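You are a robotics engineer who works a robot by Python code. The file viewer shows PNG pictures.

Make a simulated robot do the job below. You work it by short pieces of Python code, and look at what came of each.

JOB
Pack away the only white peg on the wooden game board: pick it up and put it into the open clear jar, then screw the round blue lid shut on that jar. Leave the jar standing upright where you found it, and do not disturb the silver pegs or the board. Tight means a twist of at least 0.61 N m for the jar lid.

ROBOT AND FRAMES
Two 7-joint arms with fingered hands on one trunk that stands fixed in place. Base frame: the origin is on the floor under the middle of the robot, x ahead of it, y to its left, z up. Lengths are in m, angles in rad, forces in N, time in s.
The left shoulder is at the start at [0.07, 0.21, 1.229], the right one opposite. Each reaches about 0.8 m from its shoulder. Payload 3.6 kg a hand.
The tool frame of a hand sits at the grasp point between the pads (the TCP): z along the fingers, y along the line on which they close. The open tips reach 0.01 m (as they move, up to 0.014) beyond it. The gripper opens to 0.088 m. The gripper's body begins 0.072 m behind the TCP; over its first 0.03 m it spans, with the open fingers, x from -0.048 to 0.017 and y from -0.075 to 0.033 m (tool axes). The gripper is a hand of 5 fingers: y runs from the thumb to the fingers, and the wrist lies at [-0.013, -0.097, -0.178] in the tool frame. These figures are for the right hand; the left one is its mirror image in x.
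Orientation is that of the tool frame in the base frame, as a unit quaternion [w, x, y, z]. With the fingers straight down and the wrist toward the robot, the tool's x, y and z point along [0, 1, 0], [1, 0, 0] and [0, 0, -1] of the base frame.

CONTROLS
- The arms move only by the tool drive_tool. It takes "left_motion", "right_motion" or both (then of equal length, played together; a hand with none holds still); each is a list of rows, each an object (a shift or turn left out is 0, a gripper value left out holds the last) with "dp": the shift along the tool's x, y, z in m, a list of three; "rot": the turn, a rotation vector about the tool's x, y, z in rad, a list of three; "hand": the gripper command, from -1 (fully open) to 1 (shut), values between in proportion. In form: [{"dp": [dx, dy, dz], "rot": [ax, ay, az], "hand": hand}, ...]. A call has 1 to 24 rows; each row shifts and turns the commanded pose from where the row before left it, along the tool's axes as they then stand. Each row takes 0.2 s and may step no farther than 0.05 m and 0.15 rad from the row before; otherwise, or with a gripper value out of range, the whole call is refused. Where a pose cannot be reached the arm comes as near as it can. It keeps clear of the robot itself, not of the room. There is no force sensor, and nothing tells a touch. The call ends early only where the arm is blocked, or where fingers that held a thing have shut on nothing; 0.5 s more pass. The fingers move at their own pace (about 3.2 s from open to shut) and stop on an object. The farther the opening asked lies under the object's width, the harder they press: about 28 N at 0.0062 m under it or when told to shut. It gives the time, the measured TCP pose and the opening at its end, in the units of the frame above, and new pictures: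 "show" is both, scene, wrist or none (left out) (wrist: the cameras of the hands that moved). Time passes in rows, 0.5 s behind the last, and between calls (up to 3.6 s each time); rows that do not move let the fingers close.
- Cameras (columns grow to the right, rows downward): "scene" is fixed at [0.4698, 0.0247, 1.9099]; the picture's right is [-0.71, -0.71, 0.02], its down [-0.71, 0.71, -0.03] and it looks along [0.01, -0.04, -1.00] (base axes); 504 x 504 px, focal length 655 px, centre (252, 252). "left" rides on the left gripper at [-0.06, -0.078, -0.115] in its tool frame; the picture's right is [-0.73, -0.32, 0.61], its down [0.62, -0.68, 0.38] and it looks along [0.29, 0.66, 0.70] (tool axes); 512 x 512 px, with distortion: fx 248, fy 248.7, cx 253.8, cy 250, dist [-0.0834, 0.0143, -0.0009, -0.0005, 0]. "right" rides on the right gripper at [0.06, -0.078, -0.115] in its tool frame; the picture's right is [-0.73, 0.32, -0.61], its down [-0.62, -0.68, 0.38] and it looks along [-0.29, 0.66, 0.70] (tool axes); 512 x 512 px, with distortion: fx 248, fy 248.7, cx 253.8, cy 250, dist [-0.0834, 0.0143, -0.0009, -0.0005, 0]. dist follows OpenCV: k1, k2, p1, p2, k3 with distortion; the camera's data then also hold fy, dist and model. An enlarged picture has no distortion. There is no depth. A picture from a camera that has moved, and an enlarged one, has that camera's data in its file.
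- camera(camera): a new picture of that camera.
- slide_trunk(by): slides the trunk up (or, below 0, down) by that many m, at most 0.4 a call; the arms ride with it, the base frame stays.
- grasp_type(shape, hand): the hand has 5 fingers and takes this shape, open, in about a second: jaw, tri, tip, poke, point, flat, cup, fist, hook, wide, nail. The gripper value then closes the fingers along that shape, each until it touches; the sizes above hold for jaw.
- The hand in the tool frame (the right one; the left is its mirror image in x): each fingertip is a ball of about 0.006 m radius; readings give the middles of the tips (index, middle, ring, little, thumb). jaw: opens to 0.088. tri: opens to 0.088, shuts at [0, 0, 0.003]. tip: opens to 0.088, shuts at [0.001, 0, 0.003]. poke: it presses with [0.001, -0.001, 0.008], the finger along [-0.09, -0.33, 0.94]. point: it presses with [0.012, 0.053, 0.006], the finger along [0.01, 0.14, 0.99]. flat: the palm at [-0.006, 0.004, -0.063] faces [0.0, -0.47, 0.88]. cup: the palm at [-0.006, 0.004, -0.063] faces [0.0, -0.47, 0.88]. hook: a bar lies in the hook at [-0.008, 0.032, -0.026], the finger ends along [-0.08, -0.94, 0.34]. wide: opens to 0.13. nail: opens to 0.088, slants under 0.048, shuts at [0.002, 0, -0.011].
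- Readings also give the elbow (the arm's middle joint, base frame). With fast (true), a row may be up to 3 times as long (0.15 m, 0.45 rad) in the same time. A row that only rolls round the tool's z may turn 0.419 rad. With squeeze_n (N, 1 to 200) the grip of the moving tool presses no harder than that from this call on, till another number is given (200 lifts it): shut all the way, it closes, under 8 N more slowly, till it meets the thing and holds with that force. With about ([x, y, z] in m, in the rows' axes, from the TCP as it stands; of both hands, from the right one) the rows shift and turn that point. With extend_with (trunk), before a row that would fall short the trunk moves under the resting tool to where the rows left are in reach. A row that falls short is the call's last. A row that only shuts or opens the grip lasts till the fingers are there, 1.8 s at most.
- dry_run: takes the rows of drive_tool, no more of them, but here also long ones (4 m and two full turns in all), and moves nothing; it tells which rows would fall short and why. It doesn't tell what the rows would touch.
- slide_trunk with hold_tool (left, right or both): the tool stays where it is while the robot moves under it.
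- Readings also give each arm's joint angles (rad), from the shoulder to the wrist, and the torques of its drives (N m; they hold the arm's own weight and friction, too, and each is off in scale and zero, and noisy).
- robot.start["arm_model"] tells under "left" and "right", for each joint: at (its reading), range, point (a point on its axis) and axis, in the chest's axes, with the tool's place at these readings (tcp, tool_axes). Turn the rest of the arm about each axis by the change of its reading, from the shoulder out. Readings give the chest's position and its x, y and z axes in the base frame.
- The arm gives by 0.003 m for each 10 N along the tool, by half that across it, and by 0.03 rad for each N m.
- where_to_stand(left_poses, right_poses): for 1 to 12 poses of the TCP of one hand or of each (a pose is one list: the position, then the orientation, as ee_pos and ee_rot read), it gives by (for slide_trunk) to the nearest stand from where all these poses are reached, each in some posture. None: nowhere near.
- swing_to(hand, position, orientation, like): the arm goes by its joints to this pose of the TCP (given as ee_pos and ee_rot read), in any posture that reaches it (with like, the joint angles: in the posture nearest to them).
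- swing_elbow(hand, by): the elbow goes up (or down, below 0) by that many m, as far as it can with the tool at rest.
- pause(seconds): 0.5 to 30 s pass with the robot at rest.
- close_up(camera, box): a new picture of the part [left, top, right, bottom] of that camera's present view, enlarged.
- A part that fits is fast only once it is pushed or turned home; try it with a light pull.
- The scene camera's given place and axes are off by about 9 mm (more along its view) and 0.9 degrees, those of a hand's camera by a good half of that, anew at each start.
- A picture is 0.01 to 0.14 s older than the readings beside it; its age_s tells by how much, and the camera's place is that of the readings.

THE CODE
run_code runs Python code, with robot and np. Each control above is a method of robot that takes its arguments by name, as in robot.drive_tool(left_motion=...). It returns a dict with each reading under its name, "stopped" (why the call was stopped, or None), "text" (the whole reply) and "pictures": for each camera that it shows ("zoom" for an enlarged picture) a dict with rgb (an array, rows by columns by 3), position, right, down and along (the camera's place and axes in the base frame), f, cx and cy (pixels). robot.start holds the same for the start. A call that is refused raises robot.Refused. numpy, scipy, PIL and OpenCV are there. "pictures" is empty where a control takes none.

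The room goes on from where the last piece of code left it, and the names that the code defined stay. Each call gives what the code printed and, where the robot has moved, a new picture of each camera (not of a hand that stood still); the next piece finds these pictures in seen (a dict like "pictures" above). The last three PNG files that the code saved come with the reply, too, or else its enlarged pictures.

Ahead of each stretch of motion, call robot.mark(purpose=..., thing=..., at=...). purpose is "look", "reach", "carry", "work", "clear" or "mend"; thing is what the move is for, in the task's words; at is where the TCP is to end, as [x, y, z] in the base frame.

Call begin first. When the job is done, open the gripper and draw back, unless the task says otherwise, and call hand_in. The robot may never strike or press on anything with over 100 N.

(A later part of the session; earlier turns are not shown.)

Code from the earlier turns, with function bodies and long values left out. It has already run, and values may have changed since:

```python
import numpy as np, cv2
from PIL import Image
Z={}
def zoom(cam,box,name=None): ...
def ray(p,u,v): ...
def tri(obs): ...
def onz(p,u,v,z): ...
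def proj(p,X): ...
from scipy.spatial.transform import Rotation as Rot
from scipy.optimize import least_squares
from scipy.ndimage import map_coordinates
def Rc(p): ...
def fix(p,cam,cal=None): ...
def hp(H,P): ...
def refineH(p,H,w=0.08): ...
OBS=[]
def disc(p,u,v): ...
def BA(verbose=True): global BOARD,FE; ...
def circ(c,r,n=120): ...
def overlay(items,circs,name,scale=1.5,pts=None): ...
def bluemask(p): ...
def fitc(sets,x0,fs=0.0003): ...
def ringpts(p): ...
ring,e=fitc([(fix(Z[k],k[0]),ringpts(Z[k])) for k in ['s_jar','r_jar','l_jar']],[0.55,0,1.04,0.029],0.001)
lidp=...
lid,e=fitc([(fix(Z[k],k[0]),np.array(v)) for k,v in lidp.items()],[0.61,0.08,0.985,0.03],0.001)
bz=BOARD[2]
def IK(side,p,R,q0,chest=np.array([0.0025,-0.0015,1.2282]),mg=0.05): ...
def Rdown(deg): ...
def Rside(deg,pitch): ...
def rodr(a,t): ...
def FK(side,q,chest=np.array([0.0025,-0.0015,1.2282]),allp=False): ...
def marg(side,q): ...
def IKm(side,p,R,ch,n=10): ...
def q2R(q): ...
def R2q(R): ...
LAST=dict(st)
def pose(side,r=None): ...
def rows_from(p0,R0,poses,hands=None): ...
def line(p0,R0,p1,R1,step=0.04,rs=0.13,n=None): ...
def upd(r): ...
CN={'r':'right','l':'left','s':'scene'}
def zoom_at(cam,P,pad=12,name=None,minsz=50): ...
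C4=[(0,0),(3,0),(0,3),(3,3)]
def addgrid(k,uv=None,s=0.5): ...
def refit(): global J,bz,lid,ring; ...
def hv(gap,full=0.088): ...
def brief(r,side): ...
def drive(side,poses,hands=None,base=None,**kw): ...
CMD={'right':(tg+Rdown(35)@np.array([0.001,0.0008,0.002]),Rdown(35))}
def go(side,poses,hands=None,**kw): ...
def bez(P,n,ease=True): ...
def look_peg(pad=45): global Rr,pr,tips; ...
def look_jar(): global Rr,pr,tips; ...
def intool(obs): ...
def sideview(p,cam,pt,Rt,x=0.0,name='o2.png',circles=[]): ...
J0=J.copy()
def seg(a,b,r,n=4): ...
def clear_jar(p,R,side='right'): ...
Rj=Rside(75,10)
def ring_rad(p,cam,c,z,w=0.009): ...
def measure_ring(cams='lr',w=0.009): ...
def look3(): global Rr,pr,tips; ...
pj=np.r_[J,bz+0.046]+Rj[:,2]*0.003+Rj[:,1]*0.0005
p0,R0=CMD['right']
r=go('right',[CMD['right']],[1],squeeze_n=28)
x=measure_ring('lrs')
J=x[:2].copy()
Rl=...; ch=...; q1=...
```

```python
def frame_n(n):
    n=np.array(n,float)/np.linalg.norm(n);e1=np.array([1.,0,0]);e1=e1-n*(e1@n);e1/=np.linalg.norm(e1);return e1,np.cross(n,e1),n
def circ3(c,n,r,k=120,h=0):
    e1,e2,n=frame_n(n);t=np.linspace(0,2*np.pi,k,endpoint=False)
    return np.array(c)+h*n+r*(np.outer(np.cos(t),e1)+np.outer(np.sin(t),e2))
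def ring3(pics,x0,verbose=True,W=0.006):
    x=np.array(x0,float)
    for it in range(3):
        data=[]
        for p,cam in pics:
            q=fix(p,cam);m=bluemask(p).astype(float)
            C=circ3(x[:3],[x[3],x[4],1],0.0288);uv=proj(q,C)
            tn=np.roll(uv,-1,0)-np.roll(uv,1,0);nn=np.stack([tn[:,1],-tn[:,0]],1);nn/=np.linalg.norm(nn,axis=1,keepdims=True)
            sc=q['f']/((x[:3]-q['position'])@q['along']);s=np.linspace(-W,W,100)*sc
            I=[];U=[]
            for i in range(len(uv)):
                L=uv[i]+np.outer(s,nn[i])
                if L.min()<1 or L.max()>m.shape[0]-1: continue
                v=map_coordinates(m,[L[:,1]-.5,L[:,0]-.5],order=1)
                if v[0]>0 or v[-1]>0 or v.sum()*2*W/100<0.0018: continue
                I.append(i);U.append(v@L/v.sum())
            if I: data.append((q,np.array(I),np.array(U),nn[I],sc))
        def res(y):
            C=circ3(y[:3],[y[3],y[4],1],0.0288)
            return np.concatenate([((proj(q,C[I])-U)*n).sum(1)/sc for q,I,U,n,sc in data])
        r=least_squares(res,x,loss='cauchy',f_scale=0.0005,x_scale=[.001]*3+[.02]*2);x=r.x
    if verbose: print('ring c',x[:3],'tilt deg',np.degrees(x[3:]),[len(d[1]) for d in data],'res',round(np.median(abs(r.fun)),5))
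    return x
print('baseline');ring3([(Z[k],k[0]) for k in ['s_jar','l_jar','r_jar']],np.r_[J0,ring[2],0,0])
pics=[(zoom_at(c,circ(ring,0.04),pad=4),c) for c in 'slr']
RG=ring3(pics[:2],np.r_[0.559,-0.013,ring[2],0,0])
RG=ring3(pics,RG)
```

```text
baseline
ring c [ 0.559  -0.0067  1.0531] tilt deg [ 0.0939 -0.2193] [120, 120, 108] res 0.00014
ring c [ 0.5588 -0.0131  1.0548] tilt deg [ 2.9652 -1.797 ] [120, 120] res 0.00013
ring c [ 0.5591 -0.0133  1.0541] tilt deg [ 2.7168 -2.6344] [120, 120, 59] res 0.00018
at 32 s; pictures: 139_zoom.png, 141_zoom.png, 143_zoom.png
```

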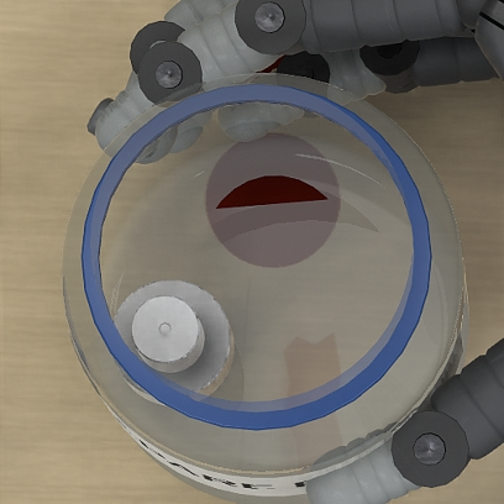

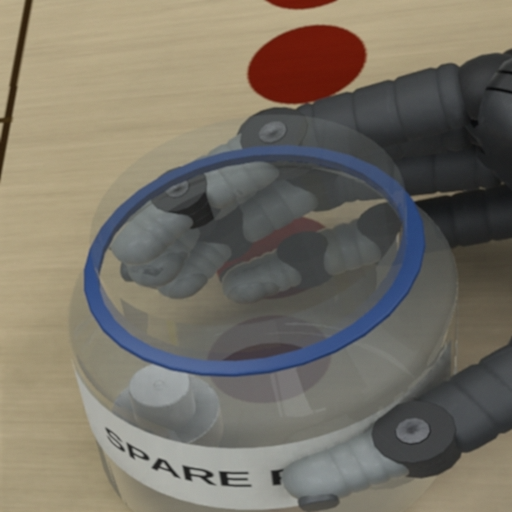

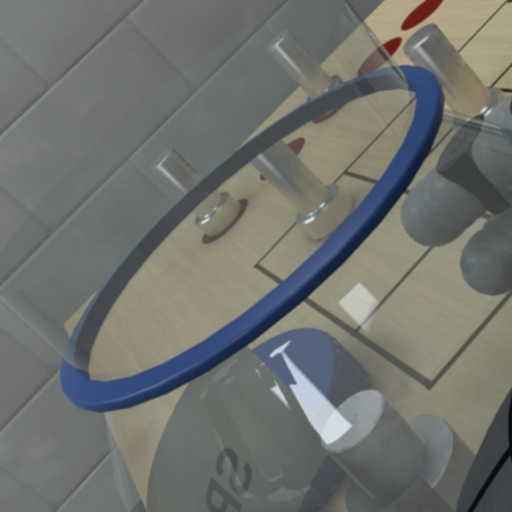

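```python
robot.mark(purpose='reach',thing='round blue lid',at=[float(lid[0]),float(lid[1]),float(bz+0.012)])
ph=np.r_[lid[:2]+[-0.004,0.006],1.085]
q1,e=IK('left',ph,Rl,q1,ch)
r=upd(robot.swing_to(hand='left',position=ph.tolist(),orientation=R2q(Rl),like=q1.tolist()));brief(r,'left');brief(r,'right');print(r['chest position'])
CMD['left']=(ph,Rl)
pics=[(zoom_at(c,circ(ring,0.04),pad=4),c) for c in 'sr']
RG=ring3(pics,RG)
p=zoom_at('l',[FE[('g',)+c] for c in C4]+[lid[:3]],pad=40,name='l_grid5')
print(proj(fix(p,'l'),np.array([FE[('g',)+c] for c in C4])))
```

```text
t 36.0 stopped None left [0.6107 0.084  1.0854] yaw -44.97 z [-0.0015  0.0037 -1.    ] gap 0.0876
  q [1.66, 0.614, -1.59, 1.478, 1.578, -0.965, 0.098] tau [16.28, 0.38, 7.17, 0.11, -0.15, 0.43, 0.0]
  tips [[-0.005, 0.0488, 0.0021], [0.0087, 0.0504, 0.003], [0.0232, 0.0496, 0.0], [0.0361, 0.0486, -0.0161], [-0.0004, -0.0498, 0.0012]]
t 36.0 stopped None right [ 0.5588 -0.0088  1.0181] yaw -14.83 z [ 0.252   0.952  -0.1739] gap 0.06
  q [0.501, 0.599, -0.834, 1.883, 0.175, -0.386, 2.058] tau [7.49, 1.62, 2.79, 5.0, -0.08, 0.38, -0.01]
  tips [[0.0041, 0.036, 0.0024], [-0.0086, 0.0371, 0.0034], [-0.0234, 0.038, 0.0001], [-0.036, 0.034, -0.0096], [0.0007, -0.0389, 0.0025]]
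[0.0029, 0.0, 1.2281]
ring c [ 0.5582 -0.0132  1.0533] tilt deg [ 2.1454 -2.9534] [120, 60] res 0.00012
[[117.7693 226.4125]
 [271.6345  93.3451]
 [168.6236 411.4744]
 [387.4064 261.3908]]
at 36 s; pictures: scene, left, 146_zoom.png, 148_zoom.png, 150_zoom.png
```

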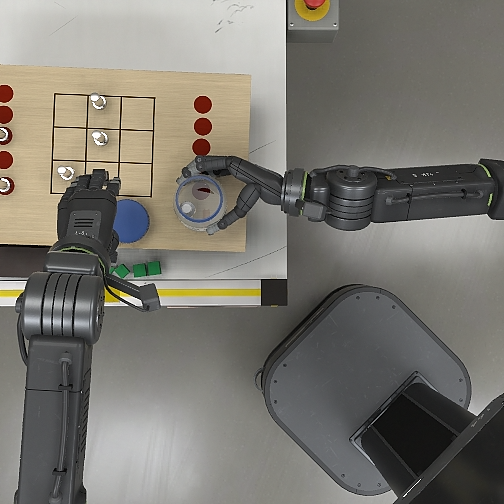

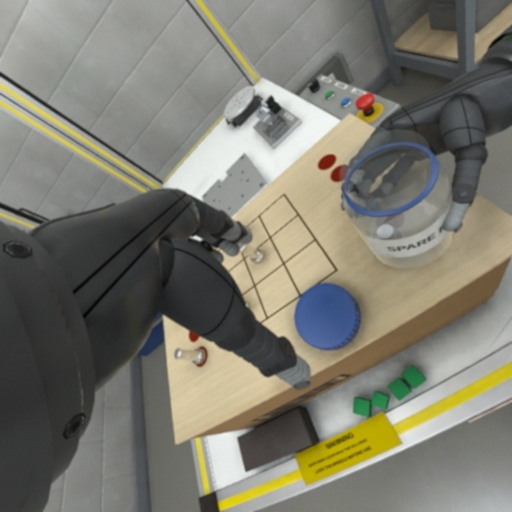

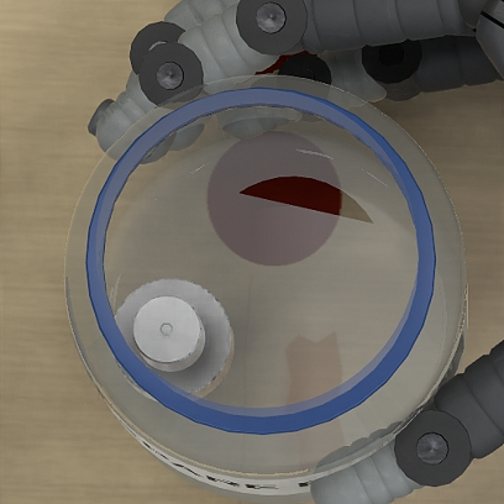

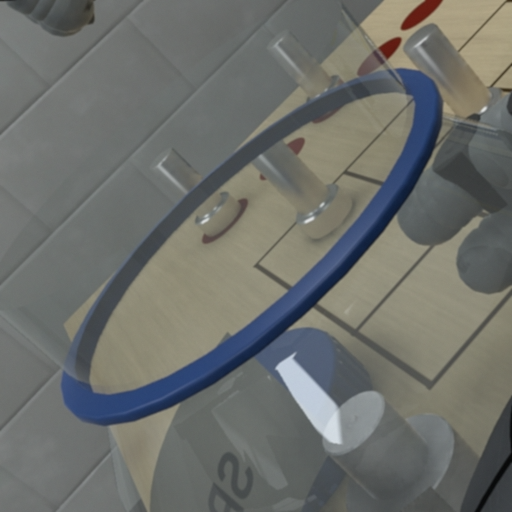

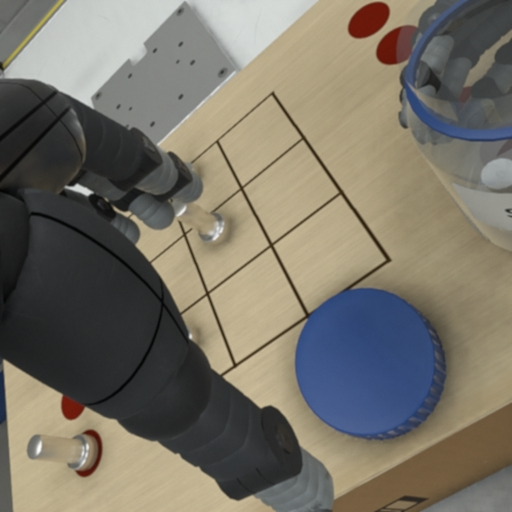

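```python
p=Z['l_grid5'];uv=proj(fix(p,'l'),np.array([FE[('g',)+c] for c in C4]))
H,n,e=refineH(p,cv2.findHomography(np.array(C4,float),uv+[1.5,0])[0]);print(n,e)
for ij in [(3,0),(3,3),(1,3),(2,0)]:
    print(ij,hp(H,ij));OBS.append((p,'l',('g',)+ij,*(hp(H,ij)[0]+0.5),0.5))
OBS.append((p,'l',('b','d1'),398,44,3))
r_=BA();bz=BOARD[2]
lid,e=fitc([(fix(Z[k],k[0]),np.array(v)) for k,v in lidp.items()],[0.61,0.08,0.985,0.03],0.001);print('lid',lid)
pics=[(zoom_at(c,circ(ring,0.04),pad=4),c) for c in 'slr']
ring3(pics[:2],RG);RG=ring3(pics,RG)
pl=zoom_at('l',circ(lid,0.034),pad=6);pr_=zoom_at('r',circ(lid,0.034),pad=6)
overlay([(pl,'l'),(pr_,'r')],[(lid[:3],lid[3]),(np.r_[lid[:2],bz],lid[3]+0.0005)],'o1.png')
```

```text
255 0.0008417816201522488
(3, 0) [[271.8863  92.6607]]
(3, 3) [[388.5923 259.6036]]
(1, 3) [[234.8406 365.4291]]
(2, 0) [[216.4712 140.5504]]
cost 29.555922707006104 n 168 max 1.8946152335338011
{'s': array([ 0.0035, -0.0027,  0.0088, -0.0091,  0.0115,  0.0007]), 'r': array([ 0.0048, -0.0022,  0.0067,  0.0003, -0.0024, -0.002 ]), 'l': array([-0.005 ,  0.0033, -0.0039,  0.0104,  0.0042, -0.0006])}
board [ 0.816   0.0234  0.9705 -2.3892  0.0469] [0.0007 0.0005 0.0007 0.0023 0.0001]
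('b', 'c1') [ 0.4677 -0.0095  0.9705] [0.0007 0.0007]
('b', 'c2') [ 0.6398 -0.1937  0.9705] [0.0007 0.0006]
('b', 'd1') [ 0.6358 -0.0928  0.9705] [0.0005 0.0003]
('b', 'd2') [ 0.6163 -0.0701  0.9705] [0.0006 0.0004]
('p', 'peg') [ 0.6587 -0.1149  1.0058] [0.0006 0.0003 0.0008]
lid [0.6146 0.078  0.9857 0.03  ]
ring c [ 0.5576 -0.0131  1.0542] tilt deg [ 0.9837 -1.6243] [120, 119] res 0.00015
ring c [ 0.5577 -0.0133  1.0537] tilt deg [ 1.0029 -1.9426] [120, 119, 60] res 0.00024
at 36 s; pictures: o1.png
```

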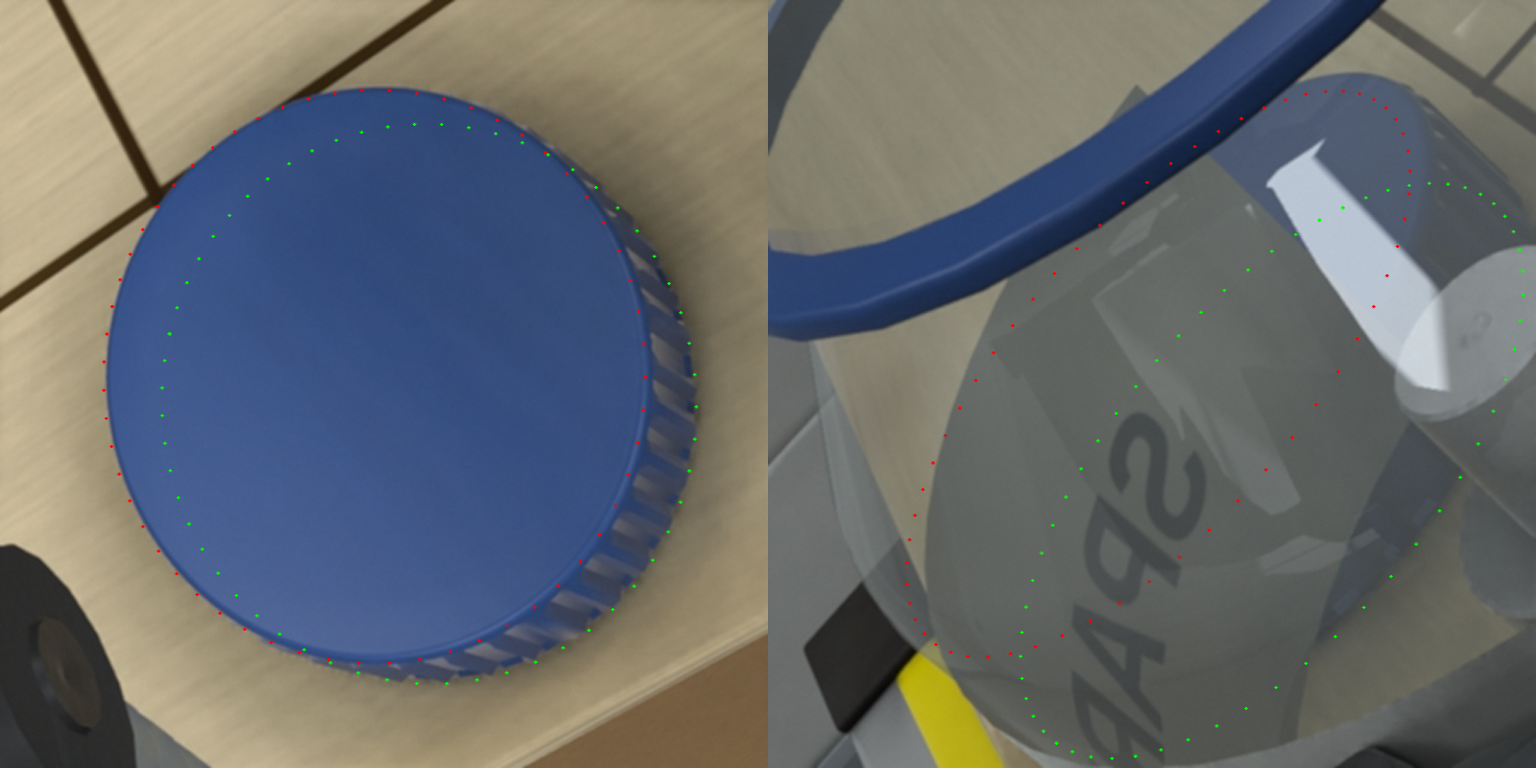

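```python
def go2(pl,hl,prr,hr=None,**kw):
    r=upd(robot.drive_tool(left_motion=rows_from(*CMD['left'],pl,hl),right_motion=rows_from(*CMD['right'],prr,hr),**kw))
    brief(r,'left');brief(r,'right')
    if r['stopped']: CMD['left']=pose('left');CMD['right']=pose('right')
    else: CMD['left']=pl[-1];CMD['right']=prr[-1]
    return r
n=np.array([np.radians(1.2),np.radians(-2.0),1]);n/=np.linalg.norm(n)
wv=np.cross(n,[0,0,1]);piv=np.array([0.5735,-0.0385,bz])
p0r,R0r=CMD['right'];N=8
prr=[]
for t in np.arange(1,N+1)/N:
    Q=Rot.from_rotvec(wv*t).as_matrix();prr.append((piv+Q@(p0r-piv),Q@R0r))
lc=lid[:2]+[-0.0003,-0.0003]
tg=np.r_[lc,bz+0.012]-Rl[:,0]*0.004+Rl[:,1]*0.0005
p0=CMD['left'][0]
P,u=bez([p0,np.r_[tg[:2],1.06],np.r_[tg[:2],1.03],tg],N)
print(clear_jar(tg,Rl,'left'),tg)
r=go2([(a,Rl) for a in P],[hv(0.074)]*N,prr)
def look_lid(c=None):
    global pL,RL,tipsL
    pL,RL=pose('left');tipsL=pL+np.array(LAST['left_fingertips'])@RL.T
    pts=list(tipsL)+list(circ(pL+RL[:,0]*0.004,0.036))
    a=zoom_at('l',pts,pad=10);b=zoom_at(c or 's',pts,pad=10)
    overlay([(a,'l'),(b,c or 's')],[],'o1.png',pts=tipsL);return a,b
look_lid();print('lid in tool',RL.T@(lid[:3]-pL))
```

```text
(np.float64(0.04482730247640264), np.float64(0.0010000000000000009)) [0.6119 0.0745 0.9825]
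t 38.2 stopped None left [0.6117 0.0755 0.9819] yaw -44.97 z [-0.0026  0.0011 -1.    ] gap 0.0741
  q [1.473, 0.581, -1.634, 1.445, 1.429, -0.801, 0.119] tau [15.67, 0.28, 6.87, 0.27, -0.22, 0.49, 0.03]
  tips [[-0.0051, 0.0434, 0.0033], [0.0087, 0.0414, 0.0028], [0.0231, 0.0444, -0.0001], [0.036, 0.0423, -0.0132], [0.0008, -0.0438, 0.0029]]
t 38.2 stopped None right [ 0.5559 -0.0072  1.0154] yaw -14.65 z [ 0.2542  0.946  -0.2013] gap 0.0599
  q [0.494, 0.597, -0.836, 1.892, 0.147, -0.393, 2.037] tau [6.82, 2.01, 2.17, 4.79, -0.04, 0.22, -0.14]
  tips [[0.0041, 0.036, 0.0024], [-0.0086, 0.0371, 0.0034], [-0.0234, 0.038, 0.0001], [-0.0345, 0.034, -0.0105], [0.0026, -0.0383, 0.0018]]
lid in tool [ 0.0039  0.0003 -0.0038]
at 38 s; pictures: scene, left, o1.png
```

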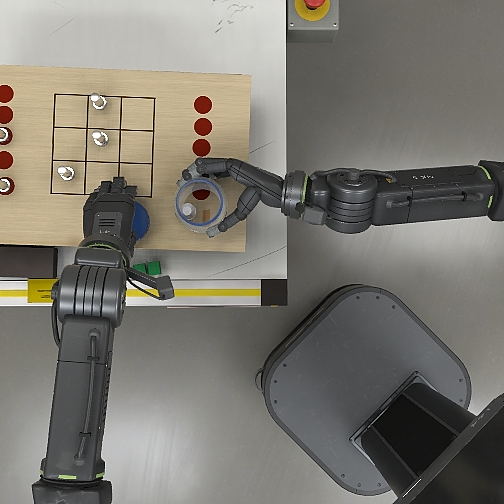

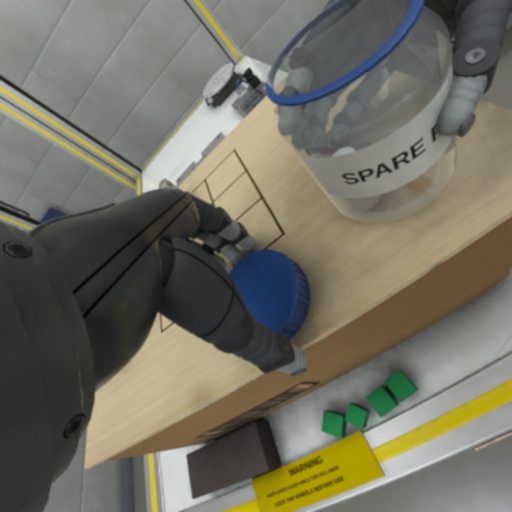

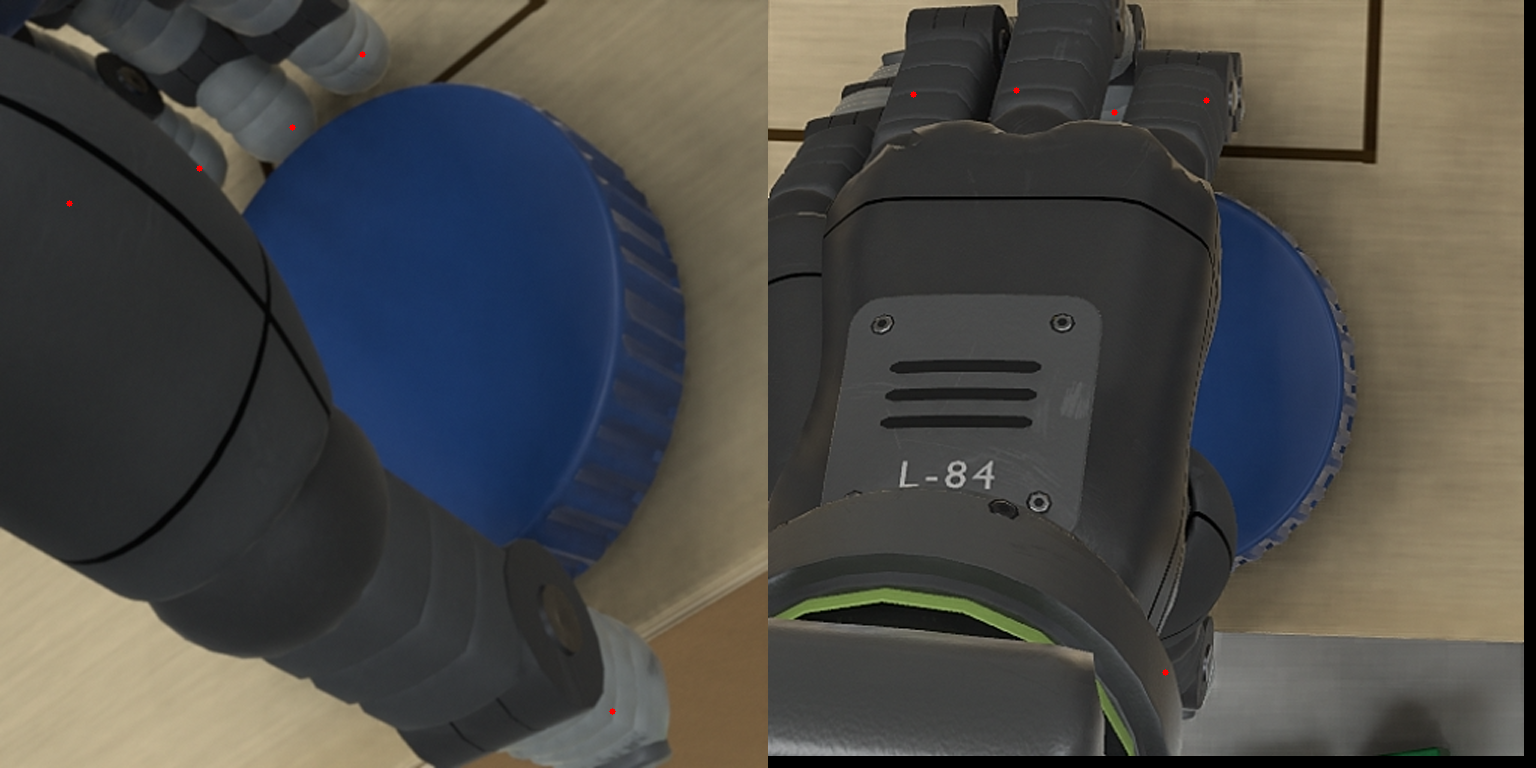

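```python
r=go('left',[CMD['left']]*2,[1,None],squeeze_n=7)
look_lid();
```

```text
t 39.9 stopped None left [0.6116 0.0754 0.9822] yaw -44.97 z [-0.0015  0.0037 -1.    ] gap 0.0556
  q [1.475, 0.581, -1.635, 1.447, 1.429, -0.803, 0.12] tau [16.21, 0.39, 7.0, 0.57, -0.17, 0.45, 0.0]
  tips [[-0.0044, 0.0299, 0.003], [0.009, 0.0325, 0.0032], [0.0227, 0.0276, 0.0002], [0.0359, 0.0273, -0.0105], [-0.0012, -0.0364, 0.0033]]
at 40 s; pictures: scene, left, o1.png
```

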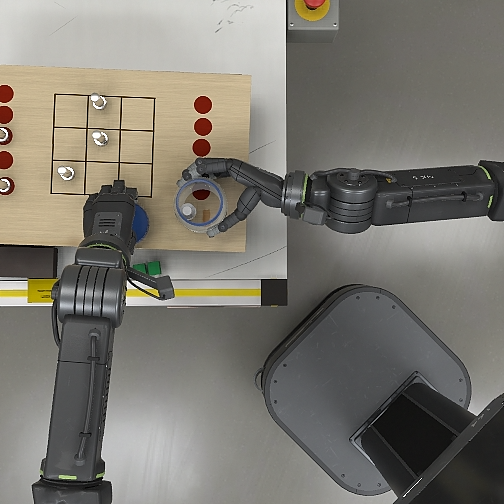

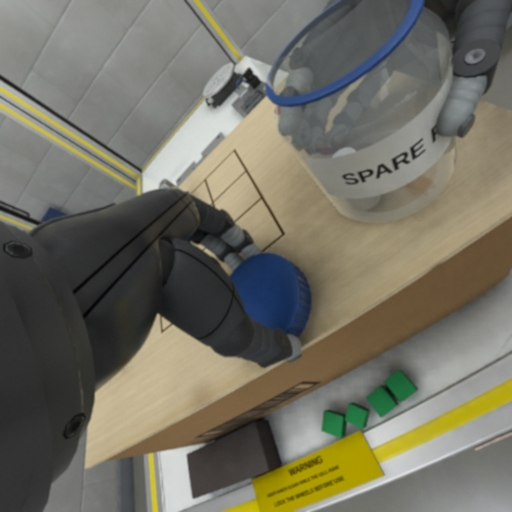

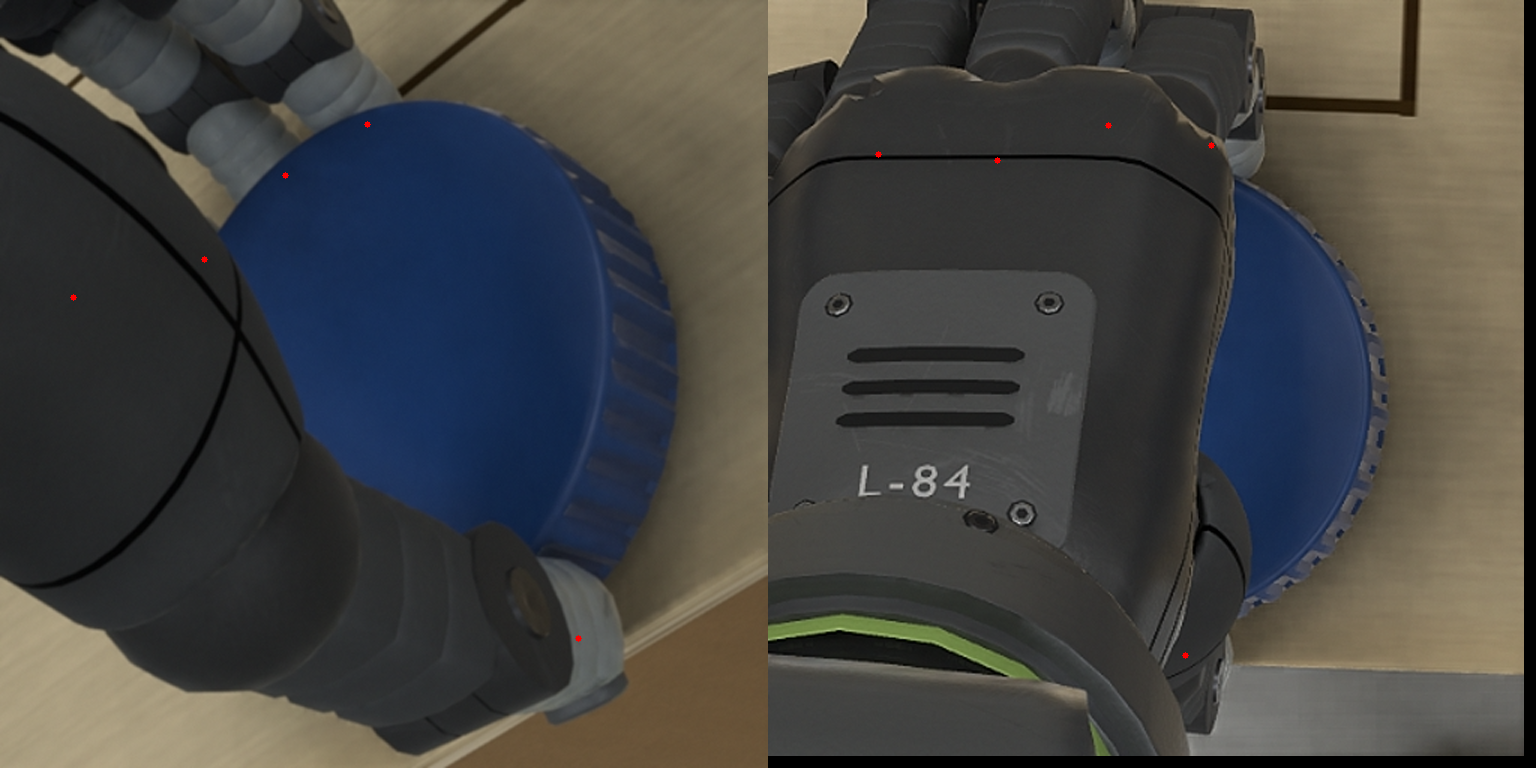

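```python
LB=[205,230,335,360]
Z['lid_ref']=zoom('left',LB);pL0,RL0=pose('left')
def sil_pts(p):
    # outer blue edge against a light background
    m=bluemask(p);m=cv2.morphologyEx(m,cv2.MORPH_CLOSE,np.ones((7,7),np.uint8))
    c=max(cv2.findContours(m,cv2.RETR_EXTERNAL,cv2.CHAIN_APPROX_NONE)[0],key=cv2.contourArea)[:,0]
    return c[::4]+0.5
def cyl_res(q,uv,c,n,h=0.0148,r=0.0302):
    P=np.vstack([circ3(c,n,r,90),circ3(c,n,r+0.0004,90,-h)]);hull=cv2.convexHull(proj(q,P).astype(np.float32))
    sc=q['f']/((c-q['position'])@q['along'])
    return np.array([cv2.pointPolygonTest(hull,(float(a),float(b)),True) for a,b in uv])/sc
q=fix(Z['lid_ref'],'l');uv=sil_pts(q)
rr=least_squares(lambda x:cyl_res(q,uv,np.r_[x,lid[2]],[0,0,1]),lid[:2]+[-0.001,0.001],loss='cauchy',f_scale=0.0003,diff_step=1e-3,x_scale=0.001)
lidT=RL0.T@(np.r_[rr.x,lid[2]]-pL0);print('lid',rr.x,'in tool',lidT,np.median(abs(rr.fun)))
ps=zoom_at('s',circ(lid,0.034),pad=4)
overlay([(Z['lid_ref'],'l'),(ps,'s')],[(np.r_[rr.x,lid[2]],0.030),(np.r_[rr.x,bz],0.0305)],'o1.png')
pics=[(zoom_at(c,circ(ring,0.04),pad=4),c) for c in 'sr']
RG=ring3(pics,RG);x=measure_ring('s');J=x[:2].copy();ring[:2]=J
Y0=25
def lidpose(yaw,z,c=None):
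    R=Rdown(yaw);return (np.r_[J if c is None else c,z]-R@np.r_[lidT[:2],0],R)
p0=CMD['left'][0];end=lidpose(Y0,1.092)[0]
lift=[(p0+[0,0,d],Rl) for d in [0.004,0.011,0.02]]
s0=lift[-1][0]
P,u=bez([s0,s0+[0,0,0.06],s0+[0,0,0.105],end+[0.015,0.025,0.025],end],14,ease=False)
yy=np.clip((u-0.25)/0.75,0,1)
carry=lift+[(a,Rdown(-45+(Y0+45)*t)) for a,t in zip(P,yy)]
for a,R in carry: print(a,round(np.linalg.norm(a[:2]-J),3),round(clear_jar(a,R,'left')[0],3))
print(robot.dry_run(left_motion=rows_from(*CMD['left'],carry+[lidpose(y,1.068) for y in [Y0,-20,-60,-100,-110,-118]]))['text'])
```

```text
lid [0.6153 0.0802] in tool [ 0.006  -0.0008 -0.0035] 0.0003791485737625148
ring c [ 0.5546 -0.0102  1.0524] tilt deg [ 0.5623 -3.4827] [120, 58] res 0.00018
s 120 [ 0.5545 -0.0101  0.0289] 5.897431836694722e-05
[0.6119 0.0745 0.9865] 0.102 0.048
[0.6119 0.0745 0.9935] 0.102 0.049
[0.6119 0.0745 1.0025] 0.102 0.05
[0.6118 0.0745 1.0154] 0.102 0.051
[0.6116 0.0742 1.0283] 0.102 0.053
[0.6111 0.0733 1.0412] 0.101 0.054
[0.61   0.0715 1.0539] 0.099 0.057
[0.6081 0.0683 1.0662] 0.095 0.062
[0.6051 0.0633 1.0777] 0.089 0.059
[0.6009 0.0563 1.0876] 0.081 0.049
[0.5955 0.0475 1.0953] 0.071 0.04
[0.5895 0.0374 1.1005] 0.059 0.033
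[0.583  0.0267 1.1034] 0.047 0.029
[0.5764 0.0157 1.1041] 0.034 0.028
[0.5698 0.0047 1.1026] 0.021 0.026
[ 0.5634 -0.0058  1.0987] 0.01 0.024
[ 0.5578 -0.0152  1.092 ] 0.006 0.021
every row is in reach
left fingertips at the last pose, as now bent (base frame): [[0.53, -0.032, 1.065], [0.542, -0.04, 1.065], [0.556, -0.042, 1.068], [0.568, -0.049, 1.078], [0.565, 0.025, 1.065]]
at 40 s; pictures: scene, o1.png
```

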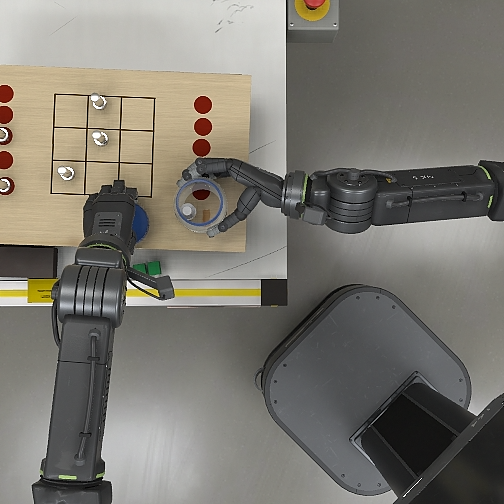

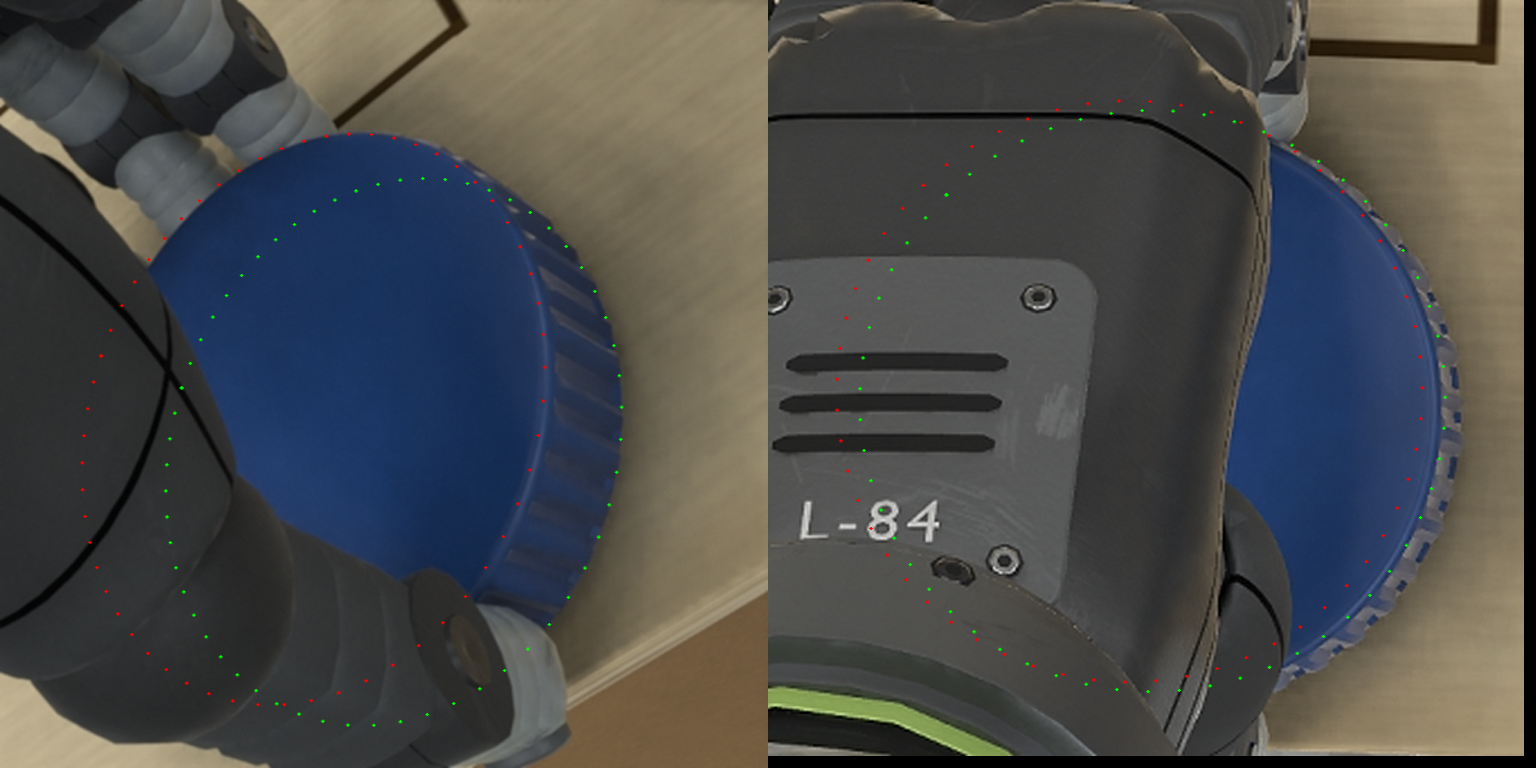

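```python
lidT=np.array([0.0048,-0.0012,-0.0035])
end=lidpose(Y0,1.090)[0]
P,u=bez([s0,s0+[0,0,0.06],s0+[0,0,0.105],end+[0.015,0.025,0.027],end],14,ease=False)
carry=lift+[(a,Rdown(-45+(Y0+45)*t)) for a,t in zip(P,yy)]
robot.mark(purpose='carry',thing='round blue lid',at=lidpose(Y0,1.068)[0].tolist())
r=go('left',carry)
def look_seat(extra=[]):
    global pL,RL,cL
    pL,RL=pose('left');cL=pL+RL@lidT
    a=zoom('left',[195,225,355,385]);b=zoom('right',[120,165,280,325])
    cs=[(ring[:3],ring[3]),(np.r_[J,ring[2]+0.014],0.028),(cL,0.030),(cL-[0,0,0.015],0.0305)]
    overlay([(a,'l'),(b,'r')],cs+extra,'o1.png');print('lid top by hand',cL,'off jar',cL[:2]-J);return a,b
a,b=look_seat()
c=zoom('left',LB)
Image.fromarray(np.hstack([Z['lid_ref']['rgb'],c['rgb']])).save('o2.png')
```

```text
t 43.9 stopped None left [ 0.5592 -0.0132  1.0902] yaw 25.07 z [ 0.0011  0.0017 -1.    ] gap 0.0543
  q [2.016, 0.106, -1.997, 1.552, 1.391, -1.389, 1.88] tau [14.5, 1.36, 5.71, -2.45, -0.58, -0.19, 0.01]
  tips [[-0.0044, 0.0299, 0.003], [0.009, 0.0325, 0.0032], [0.0227, 0.0276, 0.0002], [0.0359, 0.0273, -0.0105], [-0.0012, -0.0364, 0.0033]]
lid top by hand [ 0.5561 -0.0094  1.0937] off jar [0.0016 0.0007]
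at 44 s; pictures: scene, left, o1.png, o2.png
```

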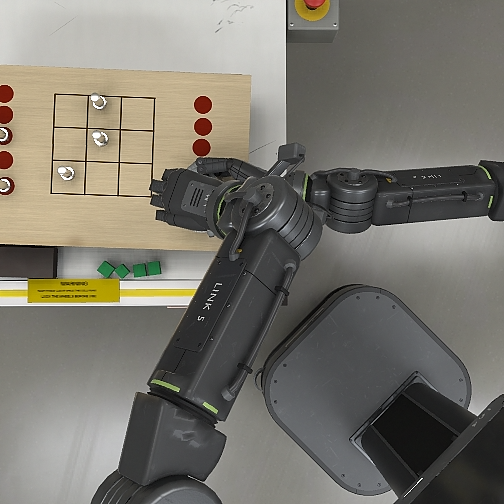

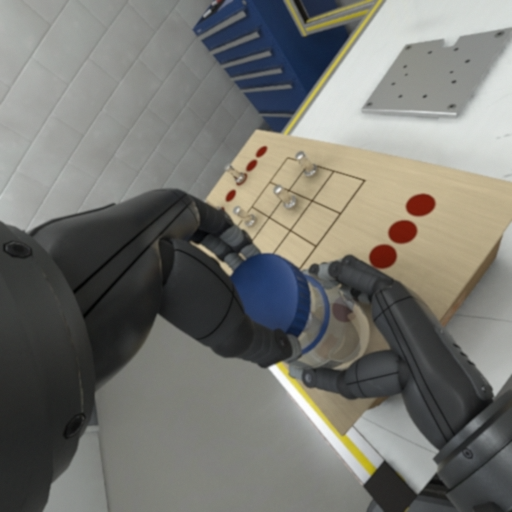

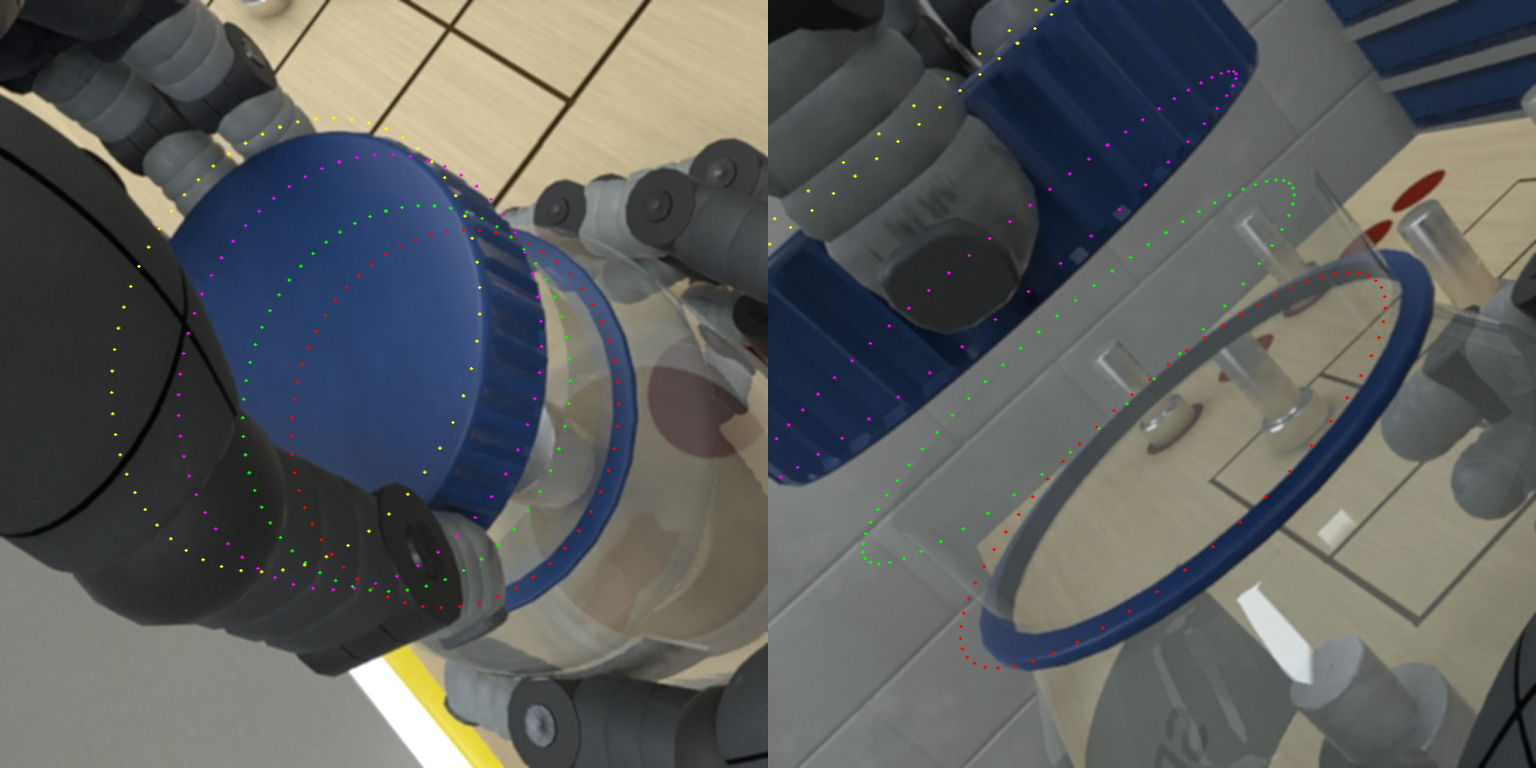

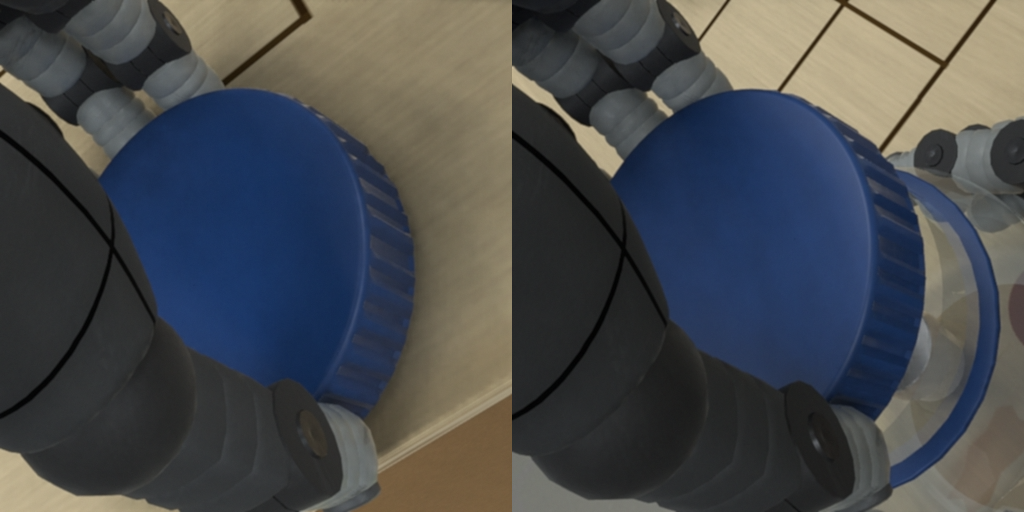

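```python
def upright(name='o2.png',z0=1.035,z1=1.105,half=0.05,res=0.0001,cam='r'):
    q0=fix(robot.camera(camera=CN[cam])['pictures'][CN[cam]],cam)
    d=np.r_[J,0]-np.r_[q0['position'][:2],0];D=np.linalg.norm(d);d/=D;e=np.array([d[1],-d[0],0])
    xs=np.arange(-half,half,res);zs=np.arange(z1,z0,-res);X,Zz=np.meshgrid(xs,zs)
    W=np.r_[J,0]+np.outer(X.ravel(),e)+np.outer(Zz.ravel(),[0,0,1]);out=np.zeros(X.shape+(3,),np.uint8)
    for sl in [slice(0,len(xs)//2),slice(len(xs)//2,None)]:
        Ws=W.reshape(X.shape+(3,))[:,sl]
        p=zoom_at(cam,Ws[::50,::50].reshape(-1,3),pad=12)
        uv=proj(fix(p,cam),Ws.reshape(-1,3)).astype(np.float32)-.5
        out[:,sl]=cv2.remap(p['rgb'],uv[:,0].reshape(Ws.shape[:2]),uv[:,1].reshape(Ws.shape[:2]),cv2.INTER_CUBIC)
    im=np.clip((out.astype(float)-10)*1.7,0,255).astype(np.uint8)
    Image.fromarray(im).save(name);print('cam',q0['position'],'D',D,'right dir',e);return out,q0,d,e
U,q0,dv,ev=upright()
pl=zoom('left',[225,240,355,370]);Image.fromarray(cv2.resize(pl['rgb'],None,fx=2,fy=2,interpolation=cv2.INTER_CUBIC)).save('o3.png')
for cam in 'lr':
    p=zoom_at(cam,[FE[('g',)+c] for c in C4],pad=8,name=cam+'_grid6')
overlay([(Z['l_grid6'],'l'),(Z['r_grid6'],'r')],[],'o1.png',pts=np.array([FE[('g',i,j)] for i in range(4) for j in range(4)]))
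brief(LAST,'right')
```

```text
cam [ 0.4605 -0.0874  1.0907] D 0.12167218147178274 right dir [ 0.6353 -0.7723  0.    ]
t 43.9 stopped None right [ 0.5557 -0.0076  1.0156] yaw -14.77 z [ 0.2561  0.9459 -0.1993] gap 0.0601
  q [0.496, 0.595, -0.836, 1.89, 0.147, -0.393, 2.037] tau [7.72, 2.03, 2.85, 4.94, -0.06, 0.24, -0.05]
  tips [[0.0041, 0.036, 0.0024], [-0.0086, 0.0371, 0.0034], [-0.0234, 0.038, 0.0001], [-0.0345, 0.034, -0.0105], [0.0008, -0.0394, 0.0021]]
at 44 s; pictures: o2.png, o3.png, o1.png
```

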